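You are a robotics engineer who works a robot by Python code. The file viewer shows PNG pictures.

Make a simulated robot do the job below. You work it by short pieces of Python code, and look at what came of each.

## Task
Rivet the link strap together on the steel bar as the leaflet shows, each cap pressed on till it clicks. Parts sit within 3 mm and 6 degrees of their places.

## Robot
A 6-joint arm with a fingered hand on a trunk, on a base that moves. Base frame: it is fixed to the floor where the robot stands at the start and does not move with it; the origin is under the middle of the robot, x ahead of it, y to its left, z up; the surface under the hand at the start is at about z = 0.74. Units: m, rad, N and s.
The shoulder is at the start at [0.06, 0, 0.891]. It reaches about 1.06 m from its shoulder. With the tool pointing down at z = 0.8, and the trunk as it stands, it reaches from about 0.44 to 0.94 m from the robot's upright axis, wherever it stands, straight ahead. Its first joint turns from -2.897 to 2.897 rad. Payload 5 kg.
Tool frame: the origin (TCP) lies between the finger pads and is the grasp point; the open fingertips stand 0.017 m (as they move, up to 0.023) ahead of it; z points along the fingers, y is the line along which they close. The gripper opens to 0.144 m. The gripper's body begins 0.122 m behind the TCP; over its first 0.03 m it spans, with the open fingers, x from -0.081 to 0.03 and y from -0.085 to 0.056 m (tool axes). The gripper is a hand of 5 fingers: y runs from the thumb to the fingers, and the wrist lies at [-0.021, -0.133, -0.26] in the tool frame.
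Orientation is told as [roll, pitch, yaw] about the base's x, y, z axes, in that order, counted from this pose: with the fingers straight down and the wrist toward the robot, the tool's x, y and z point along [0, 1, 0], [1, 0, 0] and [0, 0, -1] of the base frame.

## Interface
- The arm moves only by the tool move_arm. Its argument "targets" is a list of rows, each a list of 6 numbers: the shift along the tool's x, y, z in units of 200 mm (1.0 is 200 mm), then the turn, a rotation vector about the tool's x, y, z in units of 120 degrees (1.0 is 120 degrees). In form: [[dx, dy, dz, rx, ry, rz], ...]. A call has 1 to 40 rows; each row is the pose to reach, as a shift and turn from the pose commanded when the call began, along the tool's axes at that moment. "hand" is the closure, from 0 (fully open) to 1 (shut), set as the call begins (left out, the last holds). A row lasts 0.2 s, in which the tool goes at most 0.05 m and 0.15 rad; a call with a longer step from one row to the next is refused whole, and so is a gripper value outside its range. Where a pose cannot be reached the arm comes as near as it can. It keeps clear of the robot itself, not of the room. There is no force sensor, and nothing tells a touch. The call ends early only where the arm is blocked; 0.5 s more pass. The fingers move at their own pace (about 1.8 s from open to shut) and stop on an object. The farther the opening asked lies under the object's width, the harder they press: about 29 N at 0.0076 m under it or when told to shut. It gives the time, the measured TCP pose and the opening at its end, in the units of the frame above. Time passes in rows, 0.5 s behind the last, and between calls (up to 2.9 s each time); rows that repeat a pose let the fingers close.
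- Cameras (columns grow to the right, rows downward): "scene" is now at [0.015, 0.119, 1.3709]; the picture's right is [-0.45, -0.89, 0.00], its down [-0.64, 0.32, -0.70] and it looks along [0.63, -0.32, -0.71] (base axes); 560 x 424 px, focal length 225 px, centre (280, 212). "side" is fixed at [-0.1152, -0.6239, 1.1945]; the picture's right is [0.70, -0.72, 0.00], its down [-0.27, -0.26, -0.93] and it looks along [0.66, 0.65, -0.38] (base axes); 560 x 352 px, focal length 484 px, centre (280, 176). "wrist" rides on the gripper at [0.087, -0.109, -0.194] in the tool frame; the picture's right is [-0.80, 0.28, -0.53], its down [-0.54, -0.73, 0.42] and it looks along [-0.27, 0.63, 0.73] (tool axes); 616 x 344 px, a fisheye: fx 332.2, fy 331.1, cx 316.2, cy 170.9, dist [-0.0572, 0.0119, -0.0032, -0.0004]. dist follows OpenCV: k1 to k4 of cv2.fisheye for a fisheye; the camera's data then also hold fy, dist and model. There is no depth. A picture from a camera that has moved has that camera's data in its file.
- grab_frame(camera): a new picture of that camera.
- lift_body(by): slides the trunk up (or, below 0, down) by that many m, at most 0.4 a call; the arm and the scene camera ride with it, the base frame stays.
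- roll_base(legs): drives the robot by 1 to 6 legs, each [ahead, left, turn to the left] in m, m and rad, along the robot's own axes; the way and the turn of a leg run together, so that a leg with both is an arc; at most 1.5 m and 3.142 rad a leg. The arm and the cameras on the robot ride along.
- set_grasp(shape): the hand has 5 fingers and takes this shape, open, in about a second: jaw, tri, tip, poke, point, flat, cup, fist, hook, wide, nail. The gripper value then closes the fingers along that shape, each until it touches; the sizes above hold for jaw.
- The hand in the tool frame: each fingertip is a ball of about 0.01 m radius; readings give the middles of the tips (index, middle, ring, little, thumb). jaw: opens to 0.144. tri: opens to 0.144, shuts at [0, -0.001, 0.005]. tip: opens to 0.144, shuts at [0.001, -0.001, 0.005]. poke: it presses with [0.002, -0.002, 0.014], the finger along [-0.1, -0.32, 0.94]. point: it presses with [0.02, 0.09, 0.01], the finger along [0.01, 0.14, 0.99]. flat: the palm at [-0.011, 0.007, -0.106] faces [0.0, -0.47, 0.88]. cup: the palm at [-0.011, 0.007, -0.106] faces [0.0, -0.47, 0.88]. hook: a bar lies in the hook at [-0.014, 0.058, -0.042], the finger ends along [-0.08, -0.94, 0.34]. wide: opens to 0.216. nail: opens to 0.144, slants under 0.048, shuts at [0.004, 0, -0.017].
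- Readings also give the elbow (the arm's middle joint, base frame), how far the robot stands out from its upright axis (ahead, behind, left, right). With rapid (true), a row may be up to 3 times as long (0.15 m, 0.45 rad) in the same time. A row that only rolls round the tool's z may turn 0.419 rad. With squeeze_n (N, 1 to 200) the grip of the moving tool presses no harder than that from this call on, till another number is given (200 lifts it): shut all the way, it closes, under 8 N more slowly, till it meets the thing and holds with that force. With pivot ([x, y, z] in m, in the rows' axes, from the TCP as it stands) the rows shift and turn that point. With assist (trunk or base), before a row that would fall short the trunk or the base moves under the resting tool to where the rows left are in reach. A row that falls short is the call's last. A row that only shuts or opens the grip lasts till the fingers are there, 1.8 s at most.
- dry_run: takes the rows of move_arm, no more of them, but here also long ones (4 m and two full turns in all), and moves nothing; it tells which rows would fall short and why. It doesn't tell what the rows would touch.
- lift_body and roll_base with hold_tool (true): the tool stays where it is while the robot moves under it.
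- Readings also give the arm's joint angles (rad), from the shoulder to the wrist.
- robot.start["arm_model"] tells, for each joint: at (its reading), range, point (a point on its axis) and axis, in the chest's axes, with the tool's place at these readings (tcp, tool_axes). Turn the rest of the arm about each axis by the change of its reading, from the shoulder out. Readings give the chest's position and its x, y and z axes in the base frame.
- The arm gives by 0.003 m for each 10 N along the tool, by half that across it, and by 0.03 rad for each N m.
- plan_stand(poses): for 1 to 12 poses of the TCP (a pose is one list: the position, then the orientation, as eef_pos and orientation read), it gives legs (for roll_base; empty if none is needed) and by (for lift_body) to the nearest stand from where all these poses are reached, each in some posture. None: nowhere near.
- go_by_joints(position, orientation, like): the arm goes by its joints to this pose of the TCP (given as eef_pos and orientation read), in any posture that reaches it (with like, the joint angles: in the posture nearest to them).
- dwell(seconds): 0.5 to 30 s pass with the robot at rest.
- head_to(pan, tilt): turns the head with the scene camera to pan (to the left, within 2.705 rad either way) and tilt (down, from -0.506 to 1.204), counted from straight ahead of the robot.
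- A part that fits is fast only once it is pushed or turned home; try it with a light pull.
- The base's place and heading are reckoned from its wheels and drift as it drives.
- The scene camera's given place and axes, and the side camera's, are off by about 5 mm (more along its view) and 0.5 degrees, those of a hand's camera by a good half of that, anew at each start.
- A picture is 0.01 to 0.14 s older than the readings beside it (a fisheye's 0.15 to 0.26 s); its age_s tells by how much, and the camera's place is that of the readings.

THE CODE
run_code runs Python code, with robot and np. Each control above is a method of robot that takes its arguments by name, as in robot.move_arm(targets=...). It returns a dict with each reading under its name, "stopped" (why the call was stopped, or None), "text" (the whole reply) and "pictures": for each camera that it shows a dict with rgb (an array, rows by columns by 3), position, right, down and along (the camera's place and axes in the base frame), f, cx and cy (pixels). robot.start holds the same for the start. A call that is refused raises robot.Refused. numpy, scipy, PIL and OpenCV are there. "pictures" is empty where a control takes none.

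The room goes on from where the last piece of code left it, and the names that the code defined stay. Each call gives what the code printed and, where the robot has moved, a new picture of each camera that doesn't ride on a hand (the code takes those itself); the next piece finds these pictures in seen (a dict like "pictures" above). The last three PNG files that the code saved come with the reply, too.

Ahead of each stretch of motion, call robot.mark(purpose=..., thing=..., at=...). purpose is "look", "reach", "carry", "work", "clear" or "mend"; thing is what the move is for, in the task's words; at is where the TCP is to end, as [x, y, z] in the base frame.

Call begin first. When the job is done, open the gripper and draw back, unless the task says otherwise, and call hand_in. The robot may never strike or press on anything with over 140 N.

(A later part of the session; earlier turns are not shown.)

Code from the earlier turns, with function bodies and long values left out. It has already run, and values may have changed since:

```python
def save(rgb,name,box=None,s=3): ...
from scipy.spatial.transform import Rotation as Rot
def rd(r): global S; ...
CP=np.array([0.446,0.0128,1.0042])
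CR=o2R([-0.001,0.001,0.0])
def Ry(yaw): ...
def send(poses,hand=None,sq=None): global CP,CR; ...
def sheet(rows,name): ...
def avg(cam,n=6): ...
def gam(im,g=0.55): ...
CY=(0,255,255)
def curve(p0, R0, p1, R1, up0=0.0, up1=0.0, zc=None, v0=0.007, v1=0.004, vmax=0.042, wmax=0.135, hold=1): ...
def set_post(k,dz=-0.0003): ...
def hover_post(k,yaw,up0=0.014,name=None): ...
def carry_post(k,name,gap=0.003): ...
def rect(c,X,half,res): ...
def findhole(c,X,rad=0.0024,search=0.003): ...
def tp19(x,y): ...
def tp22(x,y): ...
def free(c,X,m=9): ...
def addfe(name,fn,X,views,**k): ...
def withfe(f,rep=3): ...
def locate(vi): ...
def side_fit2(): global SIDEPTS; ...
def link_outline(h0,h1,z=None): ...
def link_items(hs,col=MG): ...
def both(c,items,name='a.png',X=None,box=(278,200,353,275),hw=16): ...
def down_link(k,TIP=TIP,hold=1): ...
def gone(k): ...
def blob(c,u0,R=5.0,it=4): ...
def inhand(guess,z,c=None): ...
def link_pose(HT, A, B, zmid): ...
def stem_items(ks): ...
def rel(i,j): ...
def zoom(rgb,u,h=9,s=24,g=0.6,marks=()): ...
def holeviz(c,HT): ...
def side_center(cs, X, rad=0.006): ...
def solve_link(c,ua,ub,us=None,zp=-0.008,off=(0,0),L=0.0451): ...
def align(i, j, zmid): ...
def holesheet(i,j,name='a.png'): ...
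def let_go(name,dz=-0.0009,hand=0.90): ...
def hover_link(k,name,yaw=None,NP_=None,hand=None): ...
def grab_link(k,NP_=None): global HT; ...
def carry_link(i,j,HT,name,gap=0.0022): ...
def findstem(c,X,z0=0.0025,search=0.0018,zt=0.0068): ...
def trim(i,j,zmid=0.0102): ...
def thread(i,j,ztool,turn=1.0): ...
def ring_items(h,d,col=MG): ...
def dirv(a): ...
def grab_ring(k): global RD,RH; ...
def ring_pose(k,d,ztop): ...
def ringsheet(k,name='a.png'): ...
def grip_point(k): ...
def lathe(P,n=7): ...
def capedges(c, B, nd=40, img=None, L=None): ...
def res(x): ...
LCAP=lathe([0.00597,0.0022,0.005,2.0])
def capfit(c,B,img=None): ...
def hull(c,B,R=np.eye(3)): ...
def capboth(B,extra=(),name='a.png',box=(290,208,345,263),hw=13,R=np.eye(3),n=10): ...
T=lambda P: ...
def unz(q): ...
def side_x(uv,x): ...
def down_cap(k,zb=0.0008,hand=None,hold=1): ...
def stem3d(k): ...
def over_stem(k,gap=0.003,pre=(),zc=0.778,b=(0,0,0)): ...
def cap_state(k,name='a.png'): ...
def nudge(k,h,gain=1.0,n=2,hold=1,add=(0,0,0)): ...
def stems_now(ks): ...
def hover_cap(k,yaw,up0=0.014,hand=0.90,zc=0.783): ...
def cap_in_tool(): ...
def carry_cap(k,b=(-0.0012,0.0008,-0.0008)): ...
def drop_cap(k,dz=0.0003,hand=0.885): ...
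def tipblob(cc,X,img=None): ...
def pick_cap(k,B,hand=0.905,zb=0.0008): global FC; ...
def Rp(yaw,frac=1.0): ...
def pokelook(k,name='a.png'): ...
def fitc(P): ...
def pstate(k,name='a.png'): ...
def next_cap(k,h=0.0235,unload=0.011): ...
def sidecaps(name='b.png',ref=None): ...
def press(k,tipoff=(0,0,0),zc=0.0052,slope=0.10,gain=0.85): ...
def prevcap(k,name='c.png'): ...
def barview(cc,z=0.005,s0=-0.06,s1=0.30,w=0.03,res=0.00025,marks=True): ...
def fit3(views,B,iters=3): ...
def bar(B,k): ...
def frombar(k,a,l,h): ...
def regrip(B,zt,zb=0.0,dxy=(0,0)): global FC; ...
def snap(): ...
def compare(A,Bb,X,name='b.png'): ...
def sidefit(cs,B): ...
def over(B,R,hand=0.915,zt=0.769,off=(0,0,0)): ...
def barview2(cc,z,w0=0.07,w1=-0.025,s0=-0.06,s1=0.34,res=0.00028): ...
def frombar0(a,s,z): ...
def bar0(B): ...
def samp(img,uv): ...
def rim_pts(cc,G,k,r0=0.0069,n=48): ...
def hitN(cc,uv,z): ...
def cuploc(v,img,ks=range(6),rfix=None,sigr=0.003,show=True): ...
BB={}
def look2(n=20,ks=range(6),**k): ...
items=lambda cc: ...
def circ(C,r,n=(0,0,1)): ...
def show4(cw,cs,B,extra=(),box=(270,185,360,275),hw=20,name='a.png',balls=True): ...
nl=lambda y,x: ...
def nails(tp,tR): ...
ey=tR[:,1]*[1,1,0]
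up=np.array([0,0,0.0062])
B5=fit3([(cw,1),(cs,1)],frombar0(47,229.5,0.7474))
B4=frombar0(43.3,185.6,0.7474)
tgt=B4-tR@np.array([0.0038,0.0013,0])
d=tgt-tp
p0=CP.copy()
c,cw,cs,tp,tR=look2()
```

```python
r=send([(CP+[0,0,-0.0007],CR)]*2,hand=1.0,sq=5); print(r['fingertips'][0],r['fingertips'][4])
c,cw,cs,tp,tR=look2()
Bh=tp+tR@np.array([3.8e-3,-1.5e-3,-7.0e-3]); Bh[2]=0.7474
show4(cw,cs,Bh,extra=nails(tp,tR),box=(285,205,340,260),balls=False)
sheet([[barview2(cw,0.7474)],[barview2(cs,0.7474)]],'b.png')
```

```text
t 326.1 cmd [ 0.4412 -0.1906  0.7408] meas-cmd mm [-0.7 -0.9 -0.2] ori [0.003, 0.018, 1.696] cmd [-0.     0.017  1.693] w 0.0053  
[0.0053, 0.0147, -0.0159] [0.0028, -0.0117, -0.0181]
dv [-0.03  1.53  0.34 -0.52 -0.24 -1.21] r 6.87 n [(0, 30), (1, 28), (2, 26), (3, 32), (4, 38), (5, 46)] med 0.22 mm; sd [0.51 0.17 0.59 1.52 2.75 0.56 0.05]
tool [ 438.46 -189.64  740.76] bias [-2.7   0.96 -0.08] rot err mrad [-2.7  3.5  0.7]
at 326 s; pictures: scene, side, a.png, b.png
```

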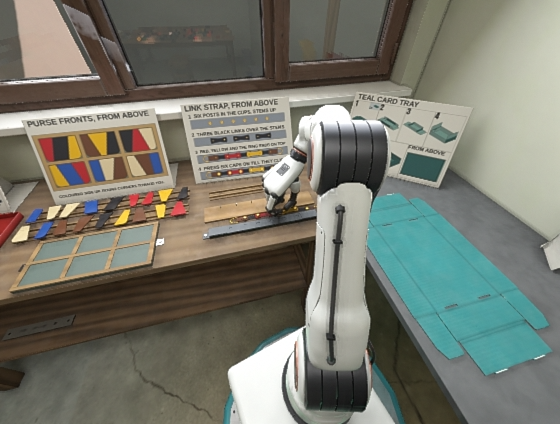

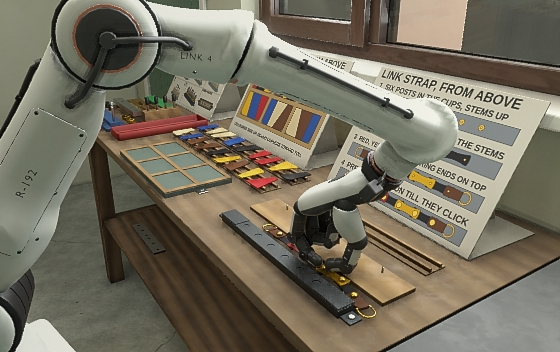

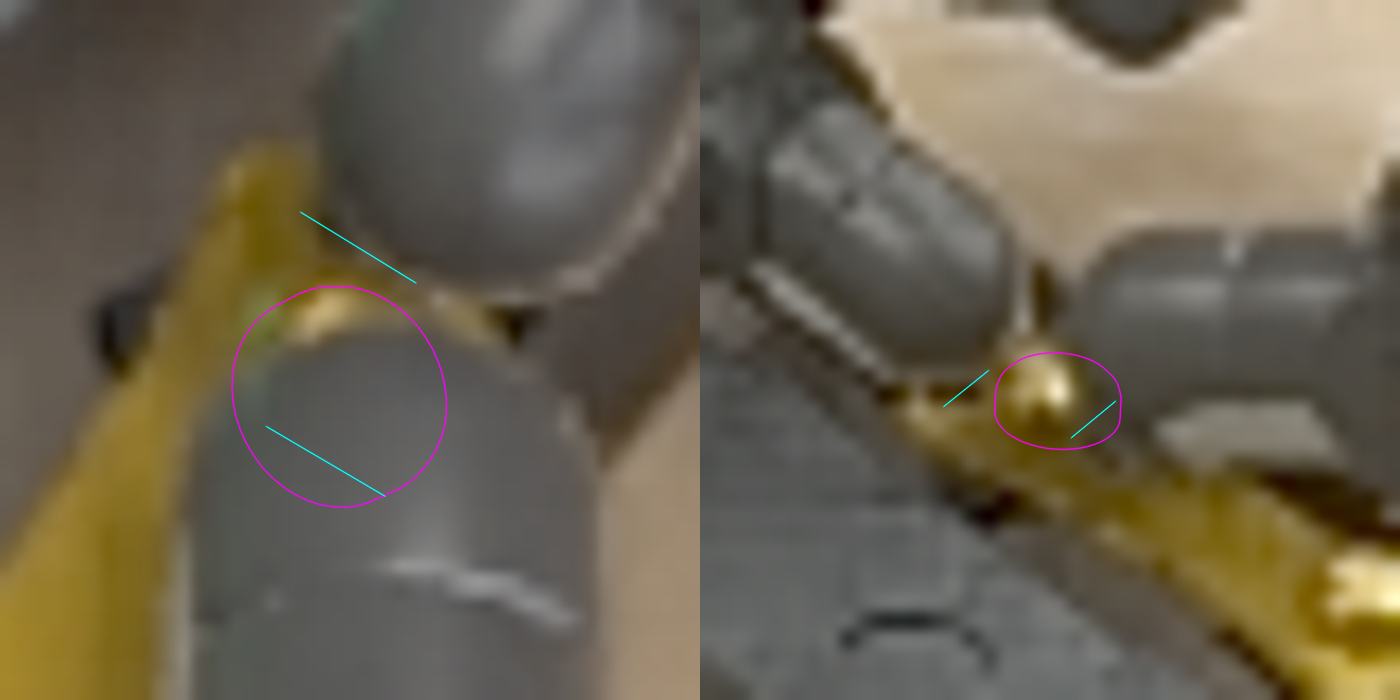

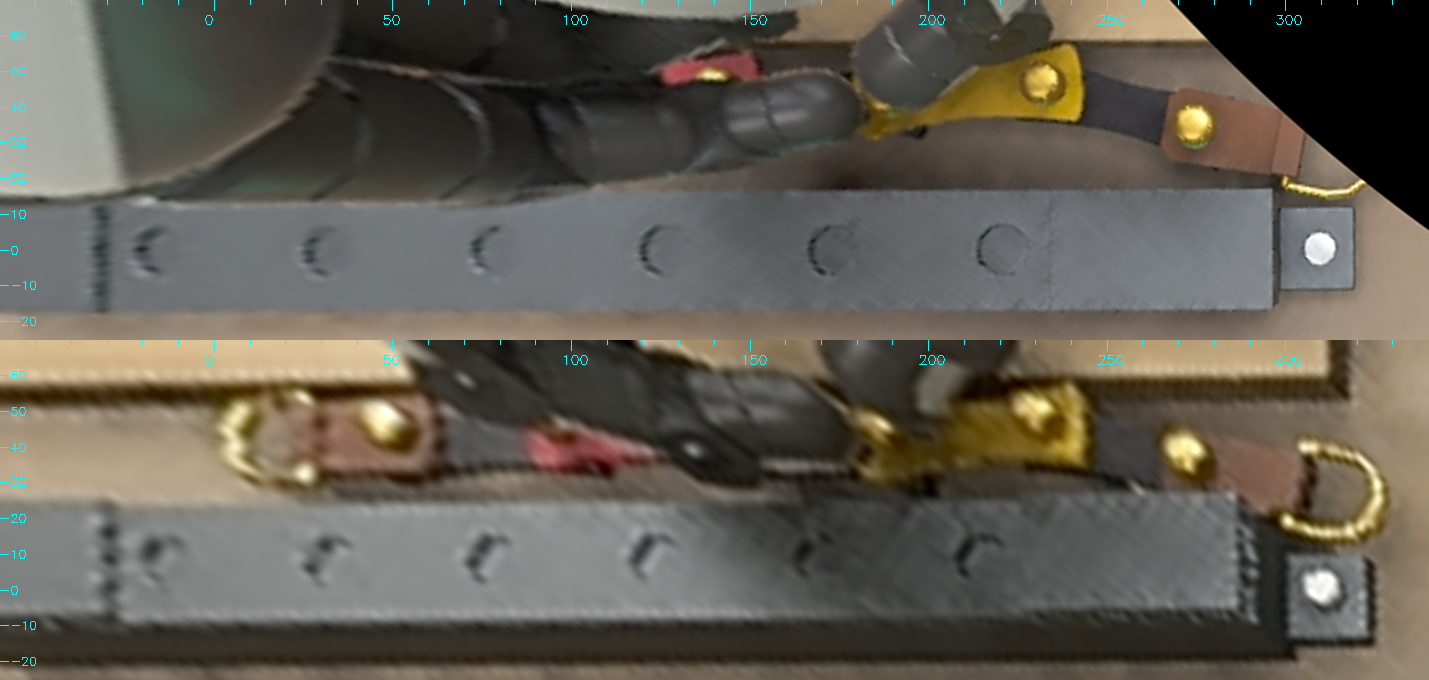

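```python
p0=CP.copy()
robot.mark(purpose='mend',thing='link strap',at=[float(x) for x in frombar(3,0,0,-1.8)-tR@np.array([0.004,0.001,0])])
r=send([(p0+[0,0,z],CR) for z in (0.0015,0.004,0.0075,0.011,0.0135,0.014)]); print(r['fingertips'][0],r['fingertips'][4])
c,cw,cs,tp,tR=look2()
zl=tp[2]+0.0067
sheet([[barview2(cw,zl)],[barview2(cs,zl)]],'b.png')
save(gam(cs['rgb'],0.7),'a.png',box=(230,190,410,335),s=6)
```

```text
t 327.7 cmd [ 0.4412 -0.1906  0.7548] meas-cmd mm [ 0.   0.1 -0.5] ori [0.001, 0.018, 1.696] cmd [-0.     0.017  1.693] w 0.0054  
[0.0046, 0.0148, -0.0156] [0.0026, -0.0115, -0.0176]
dv [-1.05  1.88 -0.75  1.54  0.56 -0.38] r 6.97 n [(0, 26), (1, 25), (2, 26), (3, 32), (4, 48), (5, 47)] med 0.19 mm; sd [0.56 0.18 0.62 1.67 2.88 0.6  0.04]
tool [ 439.37 -188.04  753.89] bias [-1.79  2.55 -0.96] rot err mrad [-1.3  2.7  1.8]
at 328 s; pictures: scene, side, b.png, a.png
```

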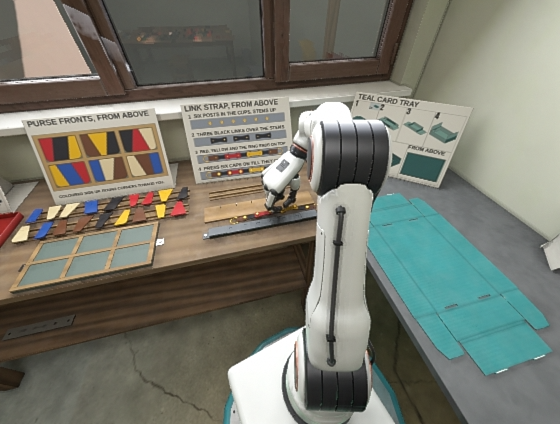

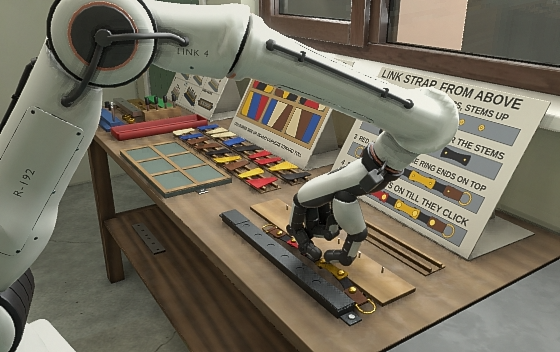

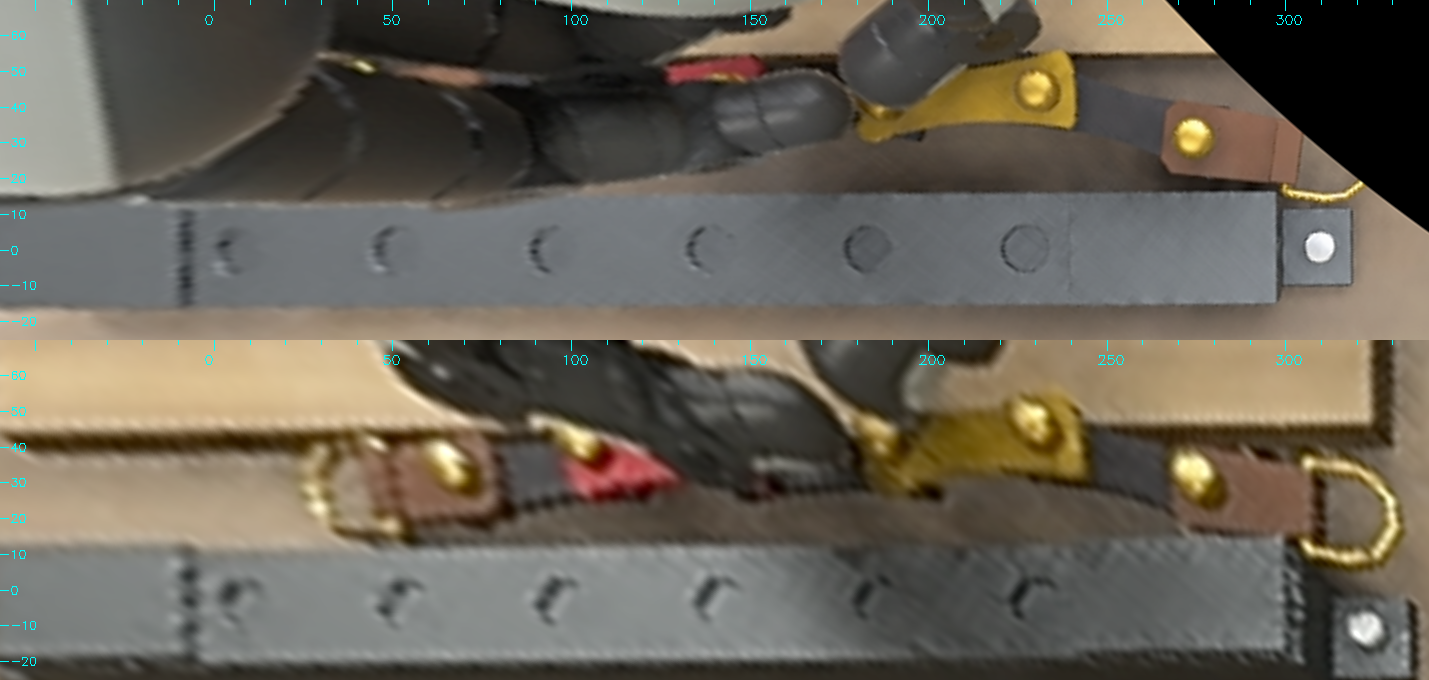

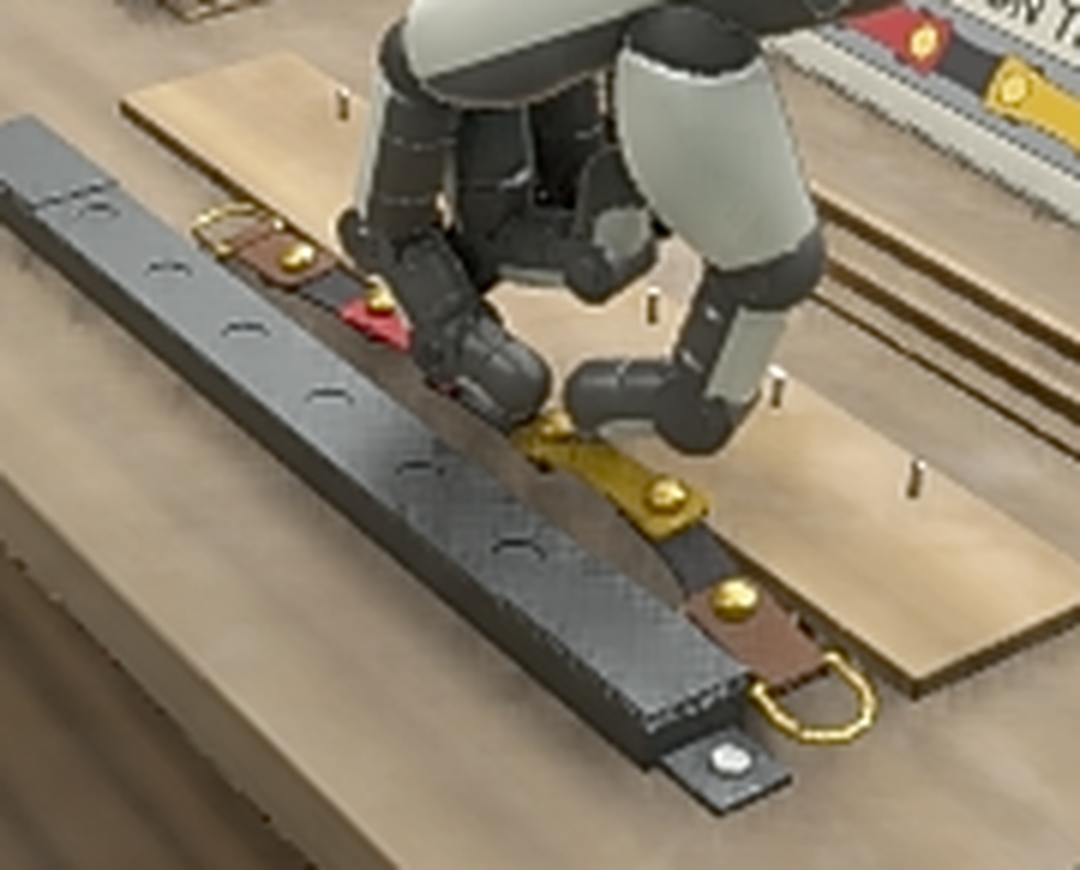

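```python
SL1=cs; p0=CP.copy()
r=send([(p0+[0,0,z],CR) for z in (0.002,0.006,0.011,0.016,0.021,0.025,0.027,0.0275)]); print(r['fingertips'][0],r['fingertips'][4])
c,cw,cs,tp,tR=look2()
zl=tp[2]+0.0067
save(gam(cw['rgb'],0.75),'b.png',box=(80,50,420,344),s=3.2)
save(gam(cs['rgb'],0.7),'a.png',box=(230,190,410,335),s=6)
sc=avg('scene',16); save(gam(sc['rgb'],0.8),'c.png',box=(195,175,325,250),s=9)
```

```text
t 330.4 cmd [ 0.4412 -0.1906  0.7823] meas-cmd mm [1.  0.7 0.3] ori [0.001, 0.018, 1.696] cmd [-0.     0.017  1.693] w 0.0002  
[0.0052, 0.0086, -0.0165] [0.0028, -0.0079, -0.0179]
dv [-0.11  1.55  0.28  3.92 -0.33 -2.35] r 7.18 n [(0, 28), (1, 23), (2, 32), (3, 31), (4, 42), (5, 46)] med 0.21 mm; sd [0.61 0.24 0.7  1.88 2.73 0.63 0.04]
tool [ 439.63 -188.63  782.01] bias [-1.53  1.96 -0.34] rot err mrad [-0.5  2.8  1.5]
at 330 s; pictures: scene, side, b.png, a.png, c.png
```

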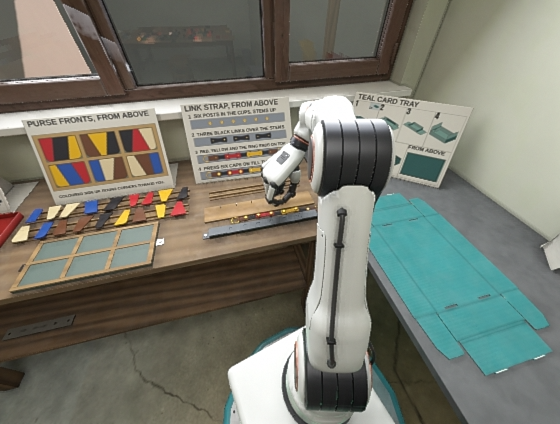

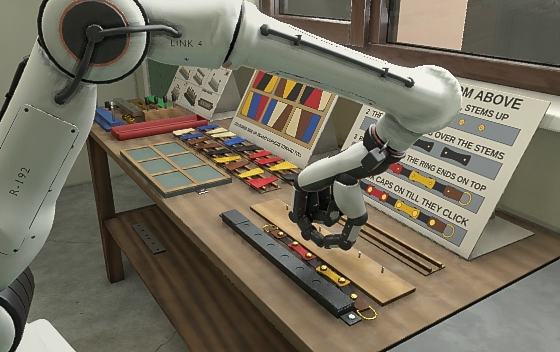

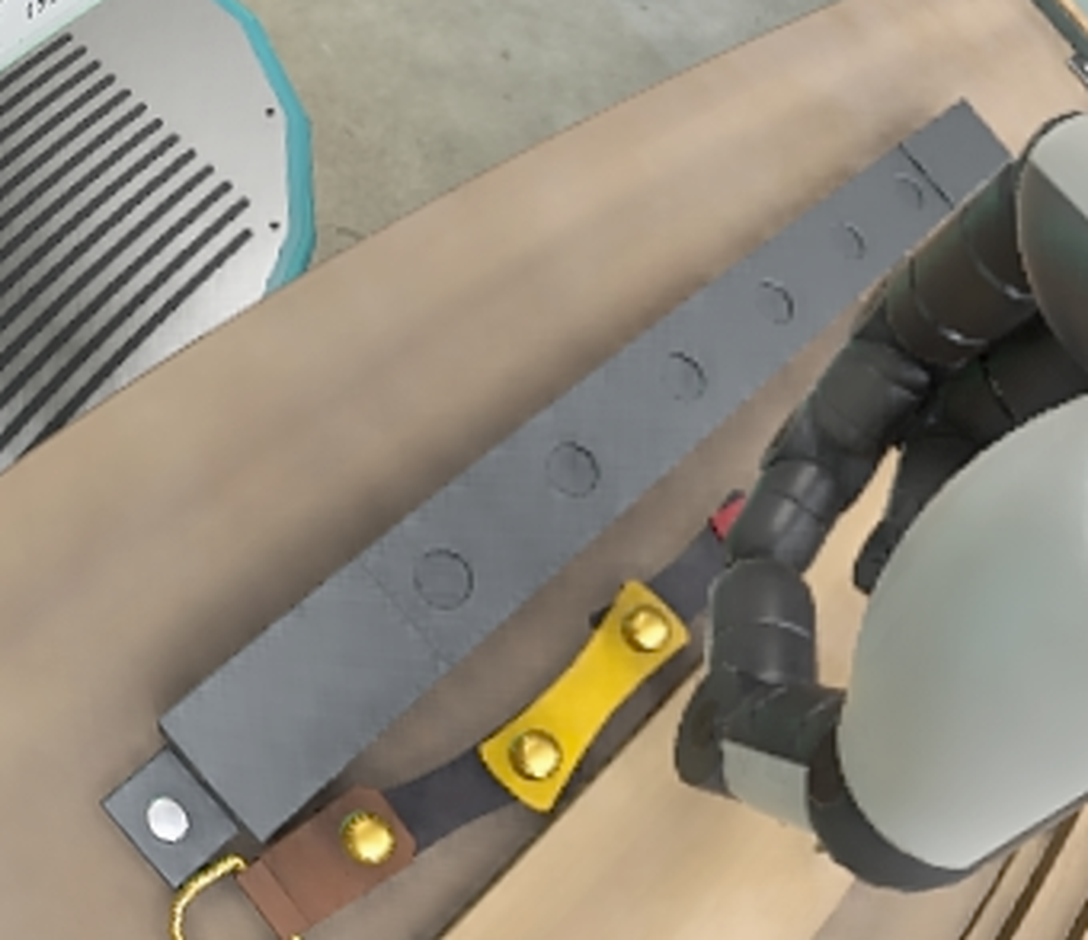

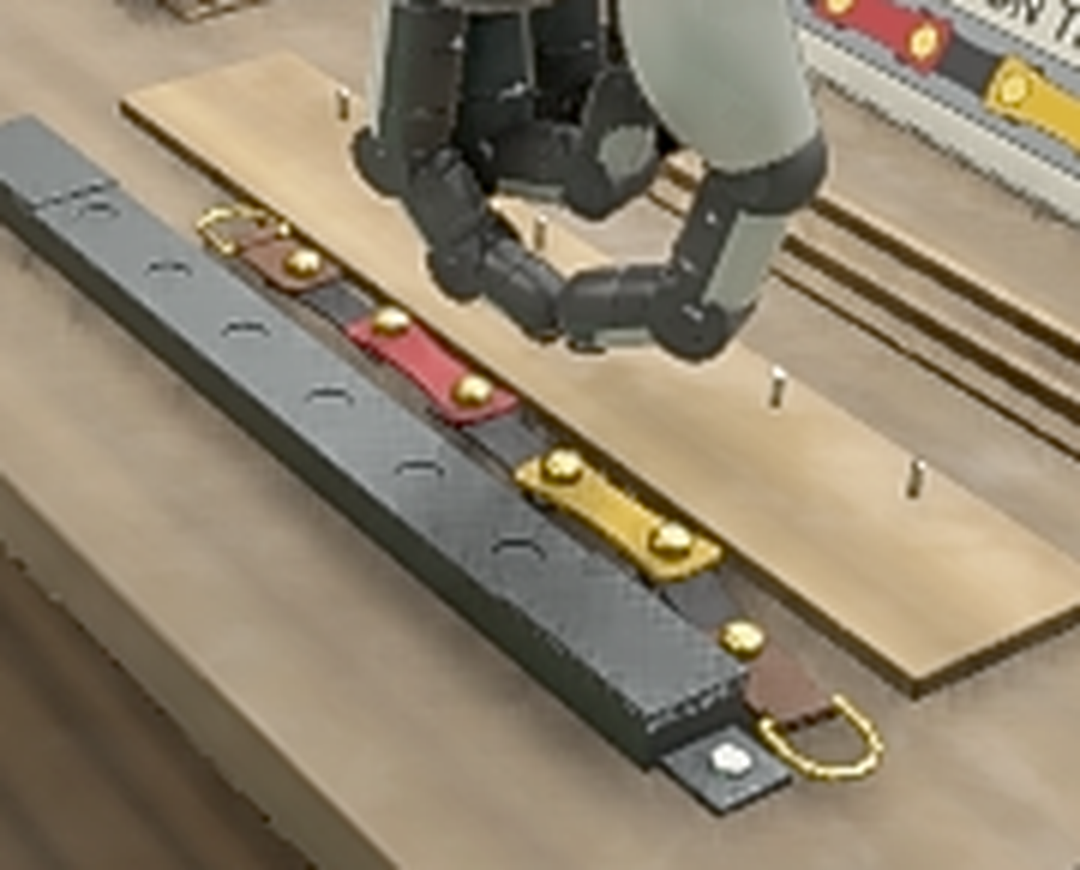

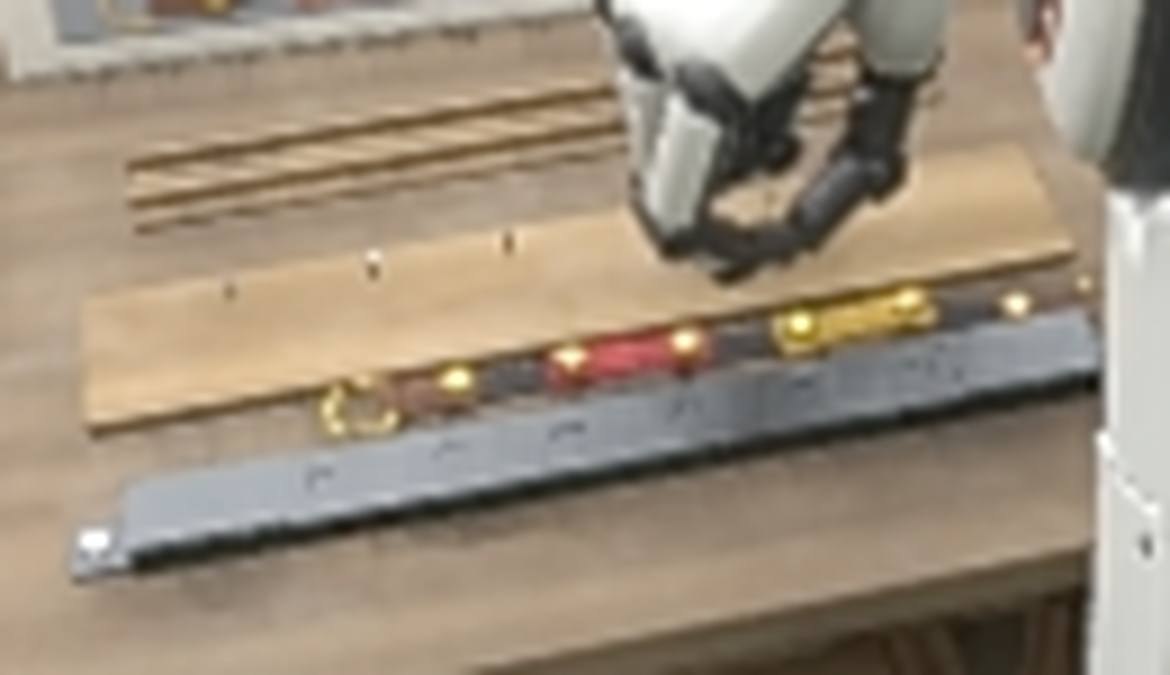

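```python
sheet([[barview2(cw,0.7474)],[barview2(cs,0.7474)]],'b.png')
for k,(a,s) in {0:(43.5,53),1:(44,98),2:(44,142),3:(42,187),4:(46,232),5:(31,274)}.items():
    B=frombar0(a,s,0.7474)
    if k>=3: B1=capfit(cw,capfit(cw,B)[0]); print(k+1,'wrist',bar0(B1[0]),B1[1:]); BB[k]=B1[0]
    print(k+1,'side',bar0(sidefit(cs,B+[0,0,0.0004])))
print(np.unique(np.round(np.c_[np.hypot(LCAP[:,0],LCAP[:,1]),LCAP[:,2]]*1000,1),axis=0))
```

```text
1 side [ 44.35  52.93 747.8 ]
2 side [ 46.62  99.83 747.8 ]
3 side [ 44.1  143.87 747.8 ]
4 wrist [ 42.57 187.06 747.4 ] (30, 0.49)
4 side [ 41.91 187.4  747.8 ]
5 wrist [ 46.5  231.22 747.4 ] (28, 0.41)
5 side [ 48.63 229.78 747.8 ]
6 wrist [ 31.39 274.42 747.4 ] (24, 0.49)
6 side [ 32.75 275.53 747.8 ]
[[0.  5. ]
 [1.5 4.9]
 [3.  4.6]
 [4.2 4.2]
 [5.2 3.6]
 [5.8 2.9]
 [6.  0. ]
 [6.  2.2]]
at 330 s; pictures: b.png
```

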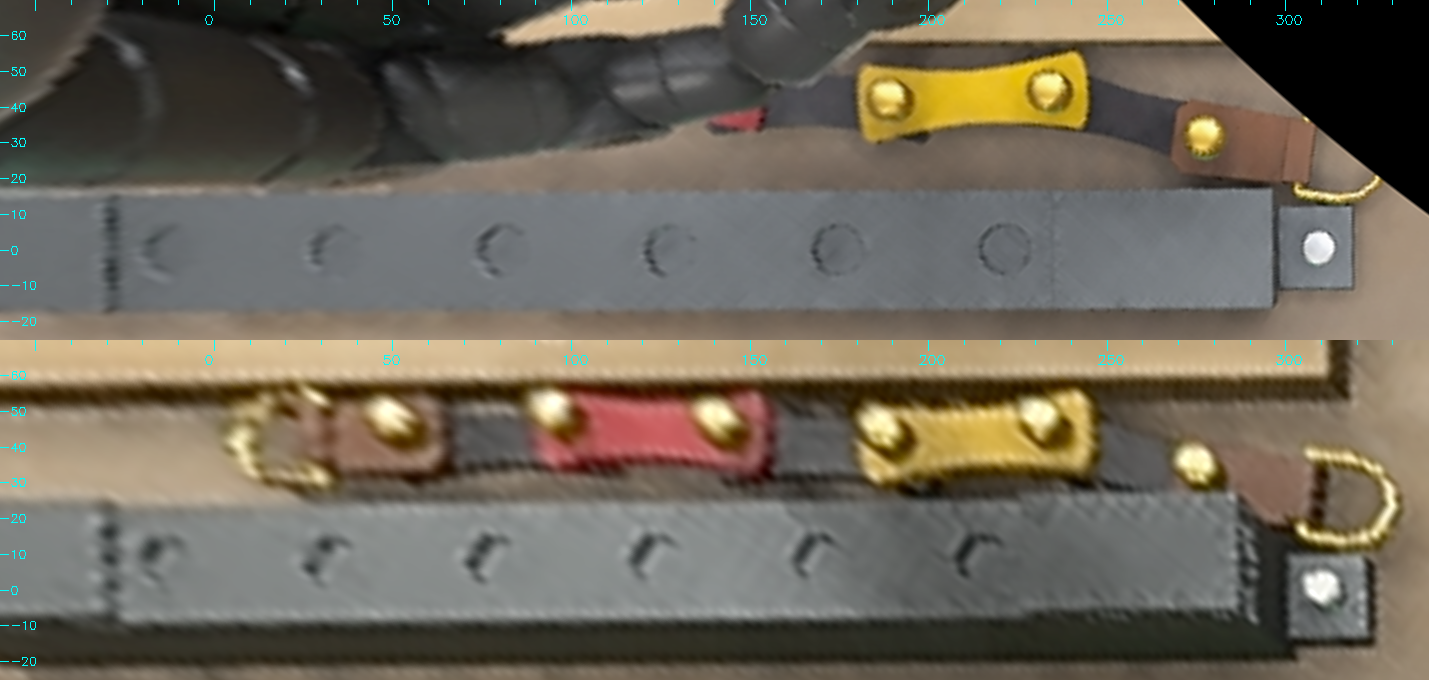

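```python
B4=frombar0(42.3,187.2,0.7474)
RE=Ry(np.radians(97))@Rot.from_rotvec([np.radians(1.5),0,0]).as_matrix()
print('thumb side z per 40 mm: old',(CR@[0,-0.04,0])[2]*1000,'new',(RE@[0,-0.04,0])[2]*1000)
if (RE@[0,-0.04,0])[2]>0: RE=Ry(np.radians(97))@Rot.from_rotvec([-np.radians(1.5),0,0]).as_matrix()
print((RE@[0,-0.04,0])[2]*1000)
tgt=B4-RE@np.array([0.0038,0.0008,-0.0068]); tgt[2]=0.7448
robot.mark(purpose='mend',thing='link strap',at=[float(tgt[0]),float(tgt[1]),0.7395])
r=send(curve(CP,CR,tgt-np.array([-0.0021,0.0021,-0.0004]),RE,up1=0.004,v0=0.008,v1=0.003,hold=2),hand=0.939)
c,cw,cs,tp,tR=look2()
print('cap4 in tool',np.round(tR.T@(B4-tp)*1000,2), S['fingertips'][0],S['fingertips'][4])
show4(cw,cs,B4,extra=nails(tp,tR),box=(285,205,340,260),balls=False)
```

```text
thumb side z per 40 mm: old 0.6980962574913403 new 1.047077932314926
-1.047077932314926
t 331.7 cmd [ 0.4399 -0.1903  0.7452] meas-cmd mm [0.5 0.5 0. ] ori [-0.003, -0.025, 1.693] cmd [ 0.    -0.026  1.693] w 0.0093  
dv [-1.02  1.88  0.2   0.57  1.72 -1.63] r 7.02 n [(0, 23), (1, 26), (2, 25), (3, 28), (4, 43), (5, 47)] med 0.19 mm; sd [0.61 0.19 0.61 1.58 3.38 0.61 0.05]
tool [ 438.25 -187.39  745.23] bias [-1.67  2.88  0.03] rot err mrad [-0.4 -2.1 -1. ]
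cap4 in tool [ 4.32 -0.05 -2.18] [0.0042, 0.0153, -0.0163] [0.003, -0.0167, -0.0178]
at 332 s; pictures: scene, side, a.png
```

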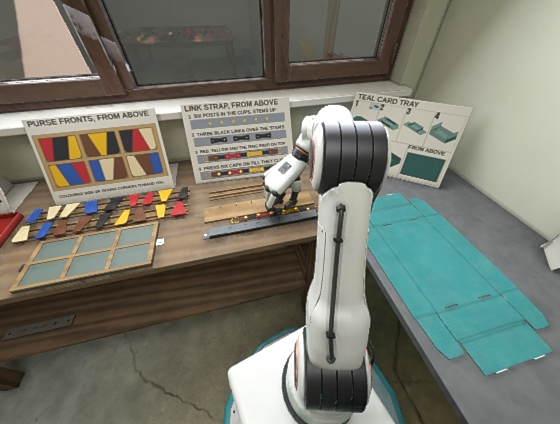

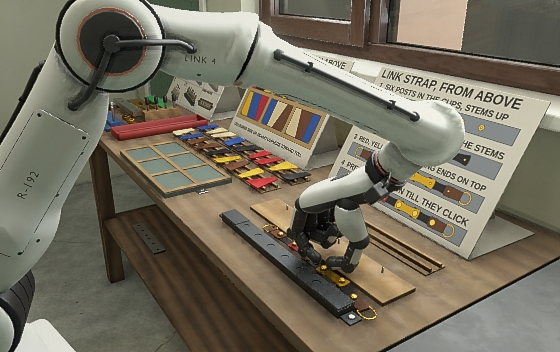

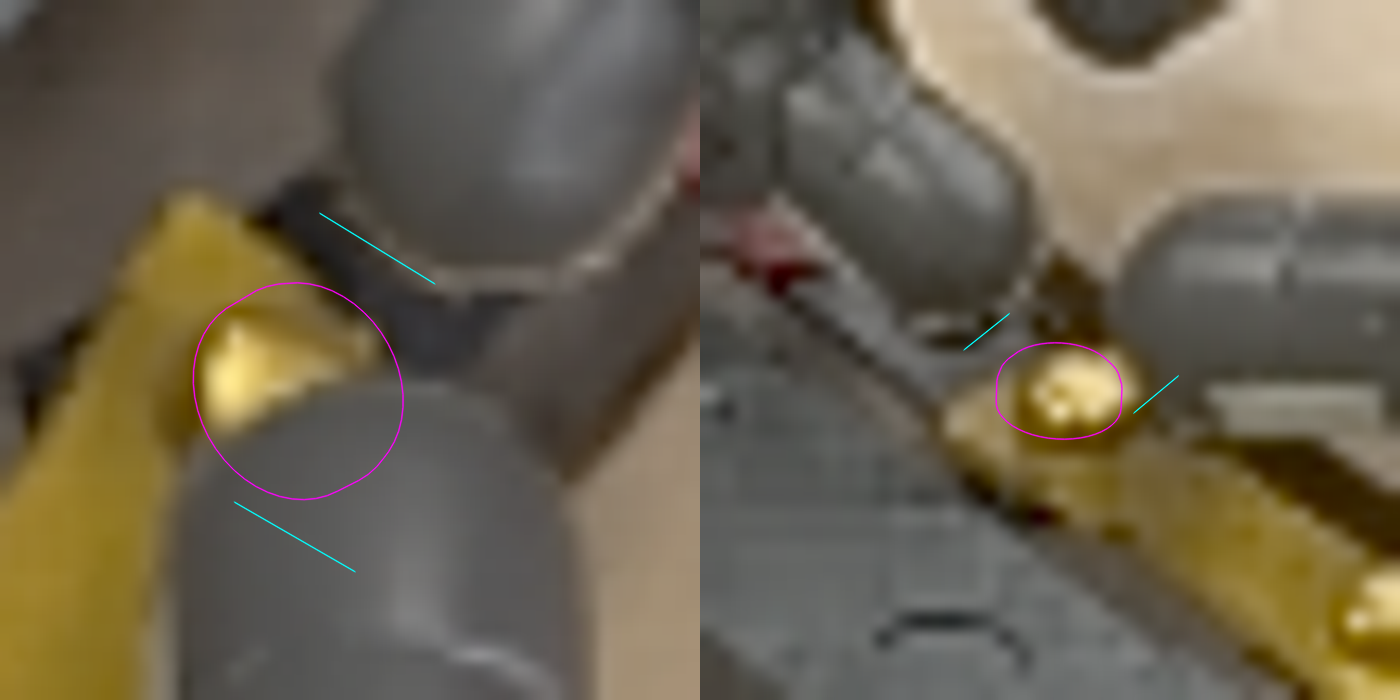

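```python
B4=tp+tR@np.array([0.0053,-0.0020,-0.00218]); print(bar0(B4))
d=tR@np.array([0.0014,-0.0031,0]); d[2]=0.7391-tp[2]; p0=CP.copy()
r=send([(p0+d*[0.6,0.6,0.05],CR),(p0+d*[1,1,0.15],CR),(p0+d*[1,1,0.5],CR),(p0+d*[1,1,0.8],CR),(p0+d,CR),(p0+d,CR)])
c,cw,cs,tp,tR=look2()
print('cap4 in tool',np.round(tR.T@(B4-tp)*1000,2), S['fingertips'][0],S['fingertips'][4])
show4(cw,cs,B4,extra=nails(tp,tR),box=(285,205,340,260),balls=False)
sheet([[barview2(cw,0.7474)],[barview2(cs,0.7474)]],'b.png')
```

```text
[ 42.04 189.37 747.34]
t 333.1 cmd [ 0.4389 -0.1935  0.7391] meas-cmd mm [ 0.3 -0.3  1.3] ori [-0.003, -0.025, 1.693] cmd [ 0.    -0.026  1.693] w 0.0098  
dv [-0.05  2.11  0.43  3.13  0.4  -0.99] r 6.92 n [(0, 31), (1, 29), (2, 32), (3, 31), (4, 45), (5, 46)] med 0.24 mm; sd [0.49 0.18 0.63 1.59 2.79 0.59 0.04]
tool [ 437.02 -191.8   740.04] bias [-1.89  1.72  0.97] rot err mrad [ 0.6 -1.5  1.2]
cap4 in tool [ 3.53  2.38 -7.25] [0.0042, 0.0153, -0.0163] [0.003, -0.0167, -0.0178]
at 333 s; pictures: scene, side, a.png, b.png
```

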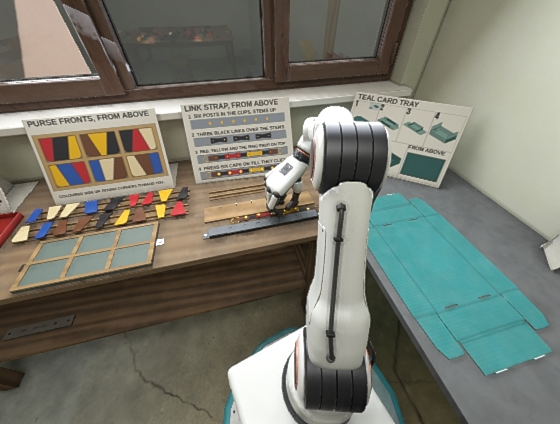

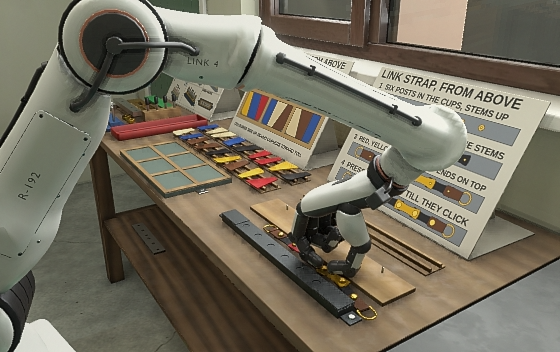

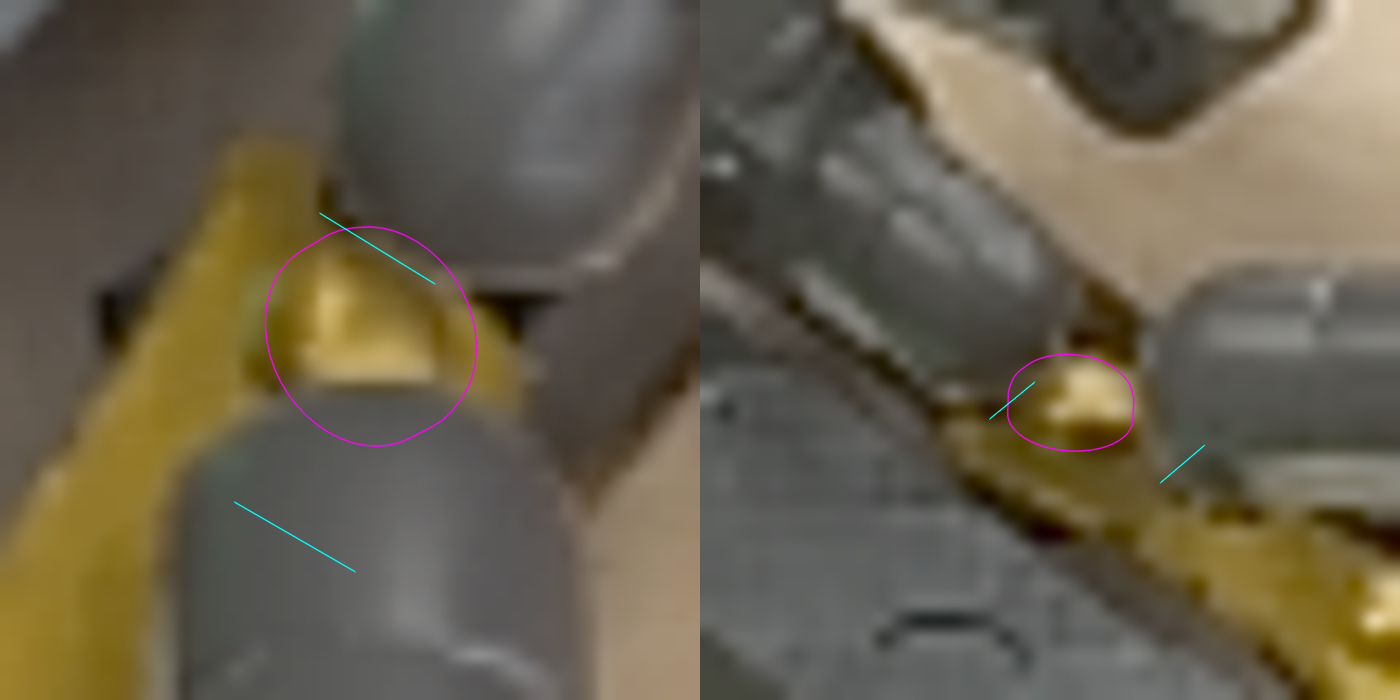

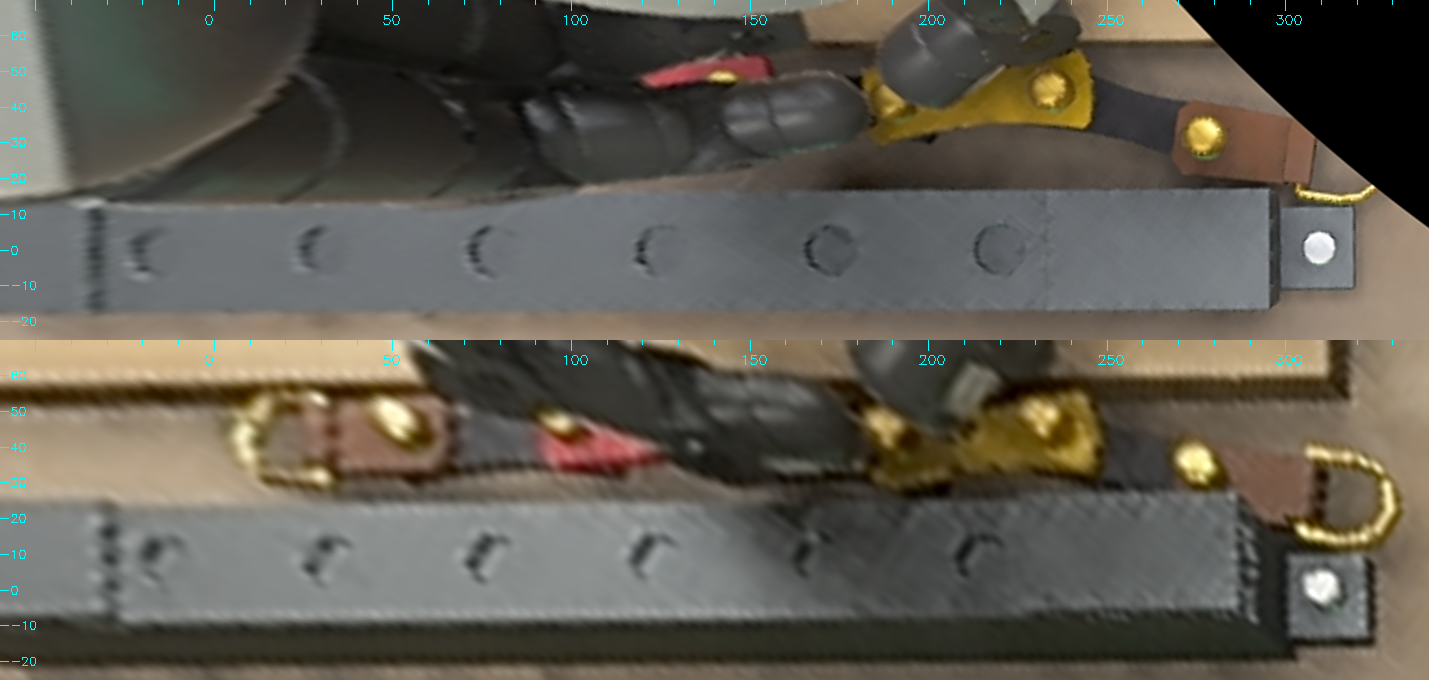

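```python
r=send([(CP+[0,0,-0.0012],CR)]*3,hand=1.0,sq=5); print(r['fingertips'][0],r['fingertips'][4])
c,cw,cs,tp,tR=look2()
Bh=tp+tR@np.array([3.8e-3,0.5e-3,-7.0e-3]); Bh[2]=0.7474
show4(cw,cs,Bh,extra=nails(tp,tR),box=(285,205,340,260),balls=False)
sheet([[barview2(cw,0.7474)],[barview2(cs,0.7474)]],'b.png')
```

```text
t 334.4 cmd [ 0.4389 -0.1935  0.7379] meas-cmd mm [-0.6  0.9  1.8] ori [-0.003, -0.025, 1.693] cmd [ 0.    -0.026  1.693] w 0.0075  
[0.0045, 0.0138, -0.0168] [0.0024, -0.013, -0.0187]
dv [-0.93  1.58  2.86 -2.48  1.96 -0.11] r 6.99 n [(0, 23), (1, 26), (2, 32), (3, 34), (4, 39), (5, 46)] med 0.24 mm; sd [0.62 0.2  0.69 1.79 3.55 0.66 0.04]
tool [ 436.62 -191.81  740.21] bias [-2.28  1.7   2.33] rot err mrad [-3.   0.1  1.3]
at 335 s; pictures: scene, side, a.png, b.png
```

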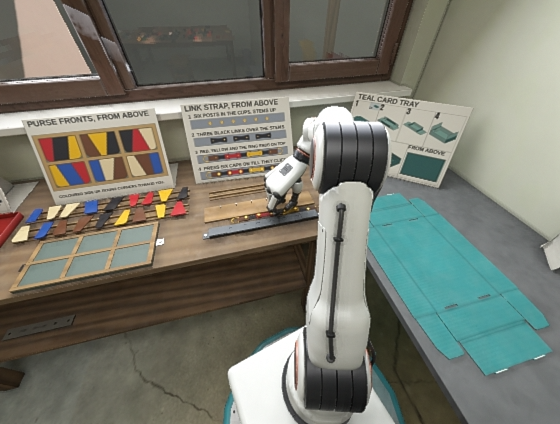

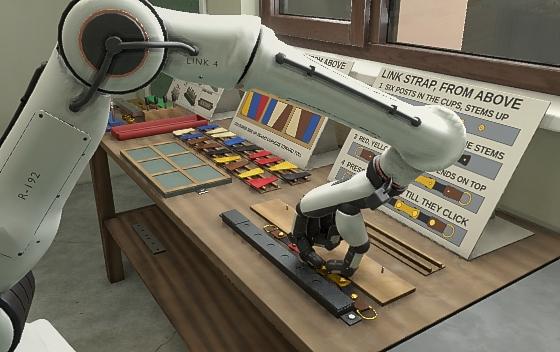

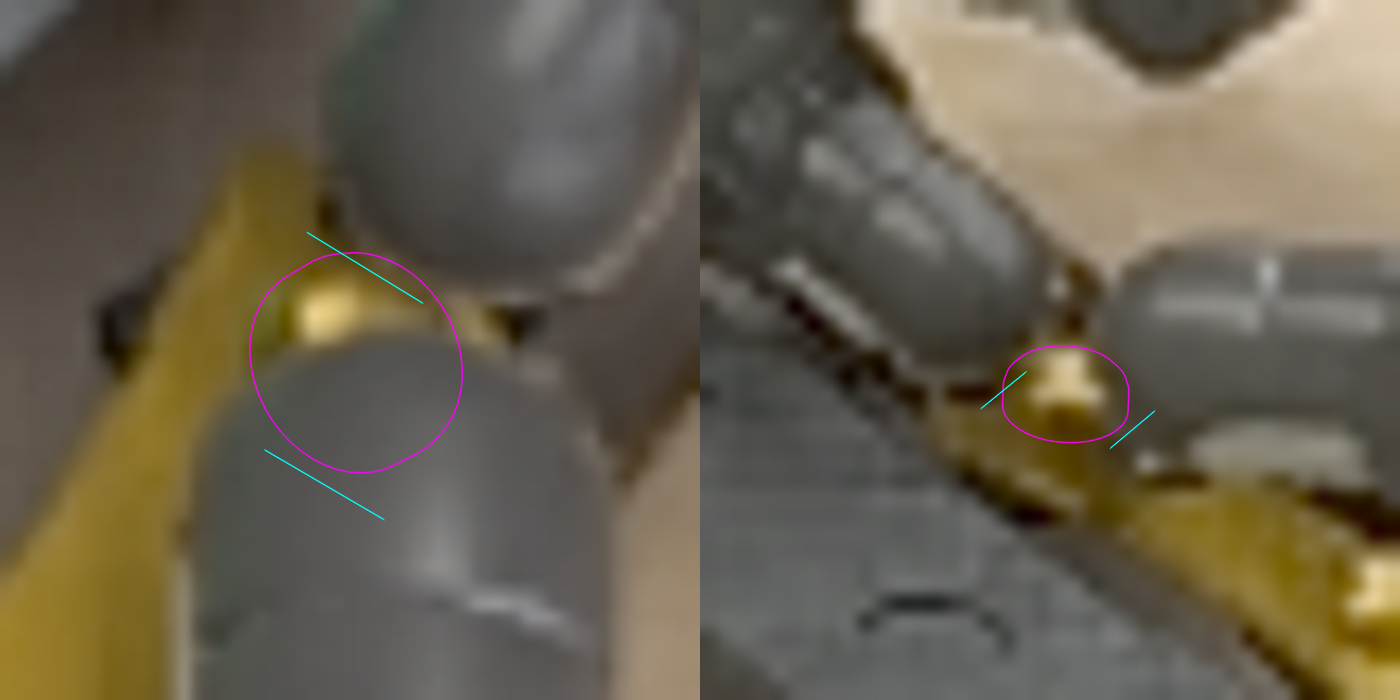

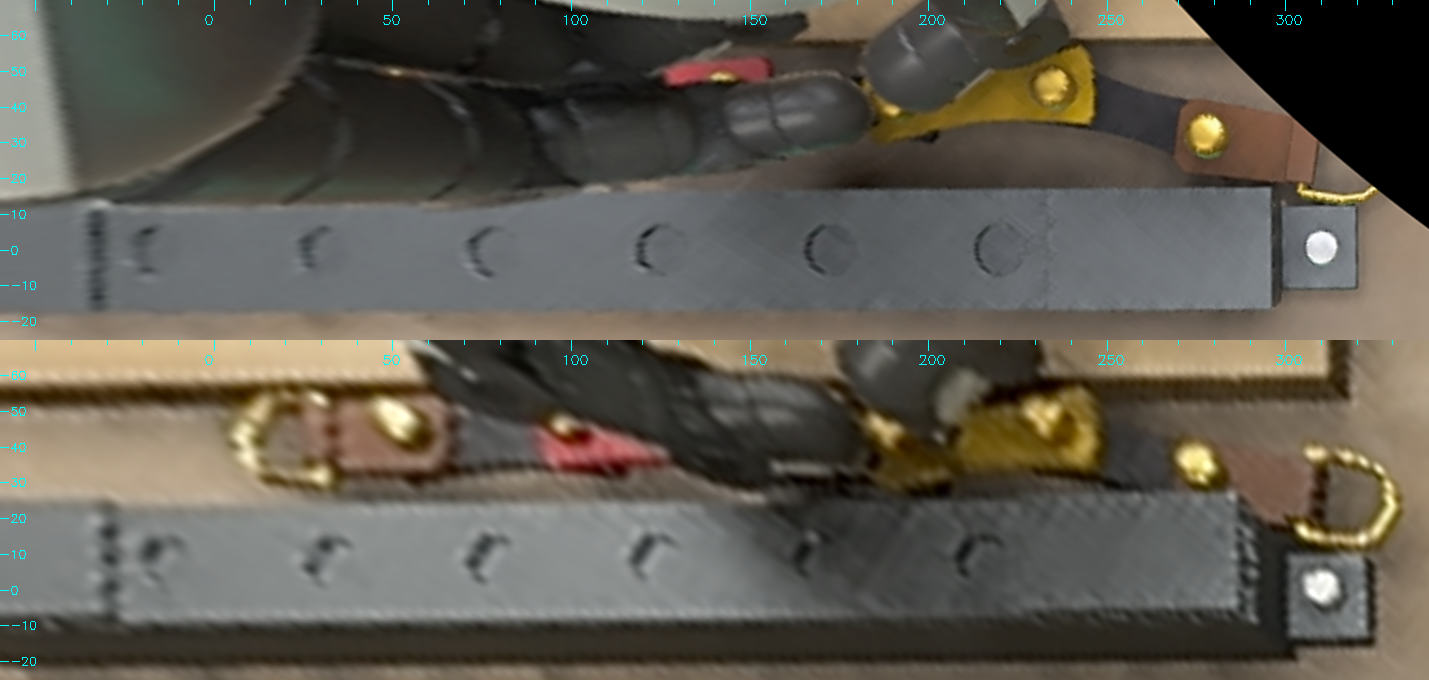

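```python
p0=CP.copy()
r=send([(p0+[0,0,z],CR) for z in (0,0.0005,0.001,0.0015,0.002,0.003,0.005,0.008)],hand=1.0,sq=9); print(r['fingertips'][0],r['fingertips'][4])
c,cw,cs,tp,tR=look2()
Bh=tp+tR@np.array([3.8e-3,0.5e-3,-7.0e-3])
show4(cw,cs,Bh,extra=nails(tp,tR),box=(285,205,340,260),balls=False)
sheet([[barview2(cw,Bh[2])],[barview2(cs,Bh[2])]],'b.png')
```

```text
t 336.7 cmd [ 0.4389 -0.1935  0.7459] meas-cmd mm [-0.   1.   0.1] ori [-0.003, -0.025, 1.693] cmd [ 0.    -0.026  1.693] w 0.0051  
[0.0051, 0.0129, -0.0158] [0.0044, -0.013, -0.0183]
dv [-1.27  1.79  0.5  -1.49  2.88 -0.48] r 6.97 n [(0, 24), (1, 26), (2, 28), (3, 32), (4, 38), (5, 48)] med 0.19 mm; sd [0.77 0.22 0.62 1.65 4.27 0.58 0.05]
tool [ 437.2  -191.79  745.85] bias [-1.71  1.73 -0.02] rot err mrad [-0.6  1.3  0.9]
at 337 s; pictures: scene, side, a.png, b.png
```

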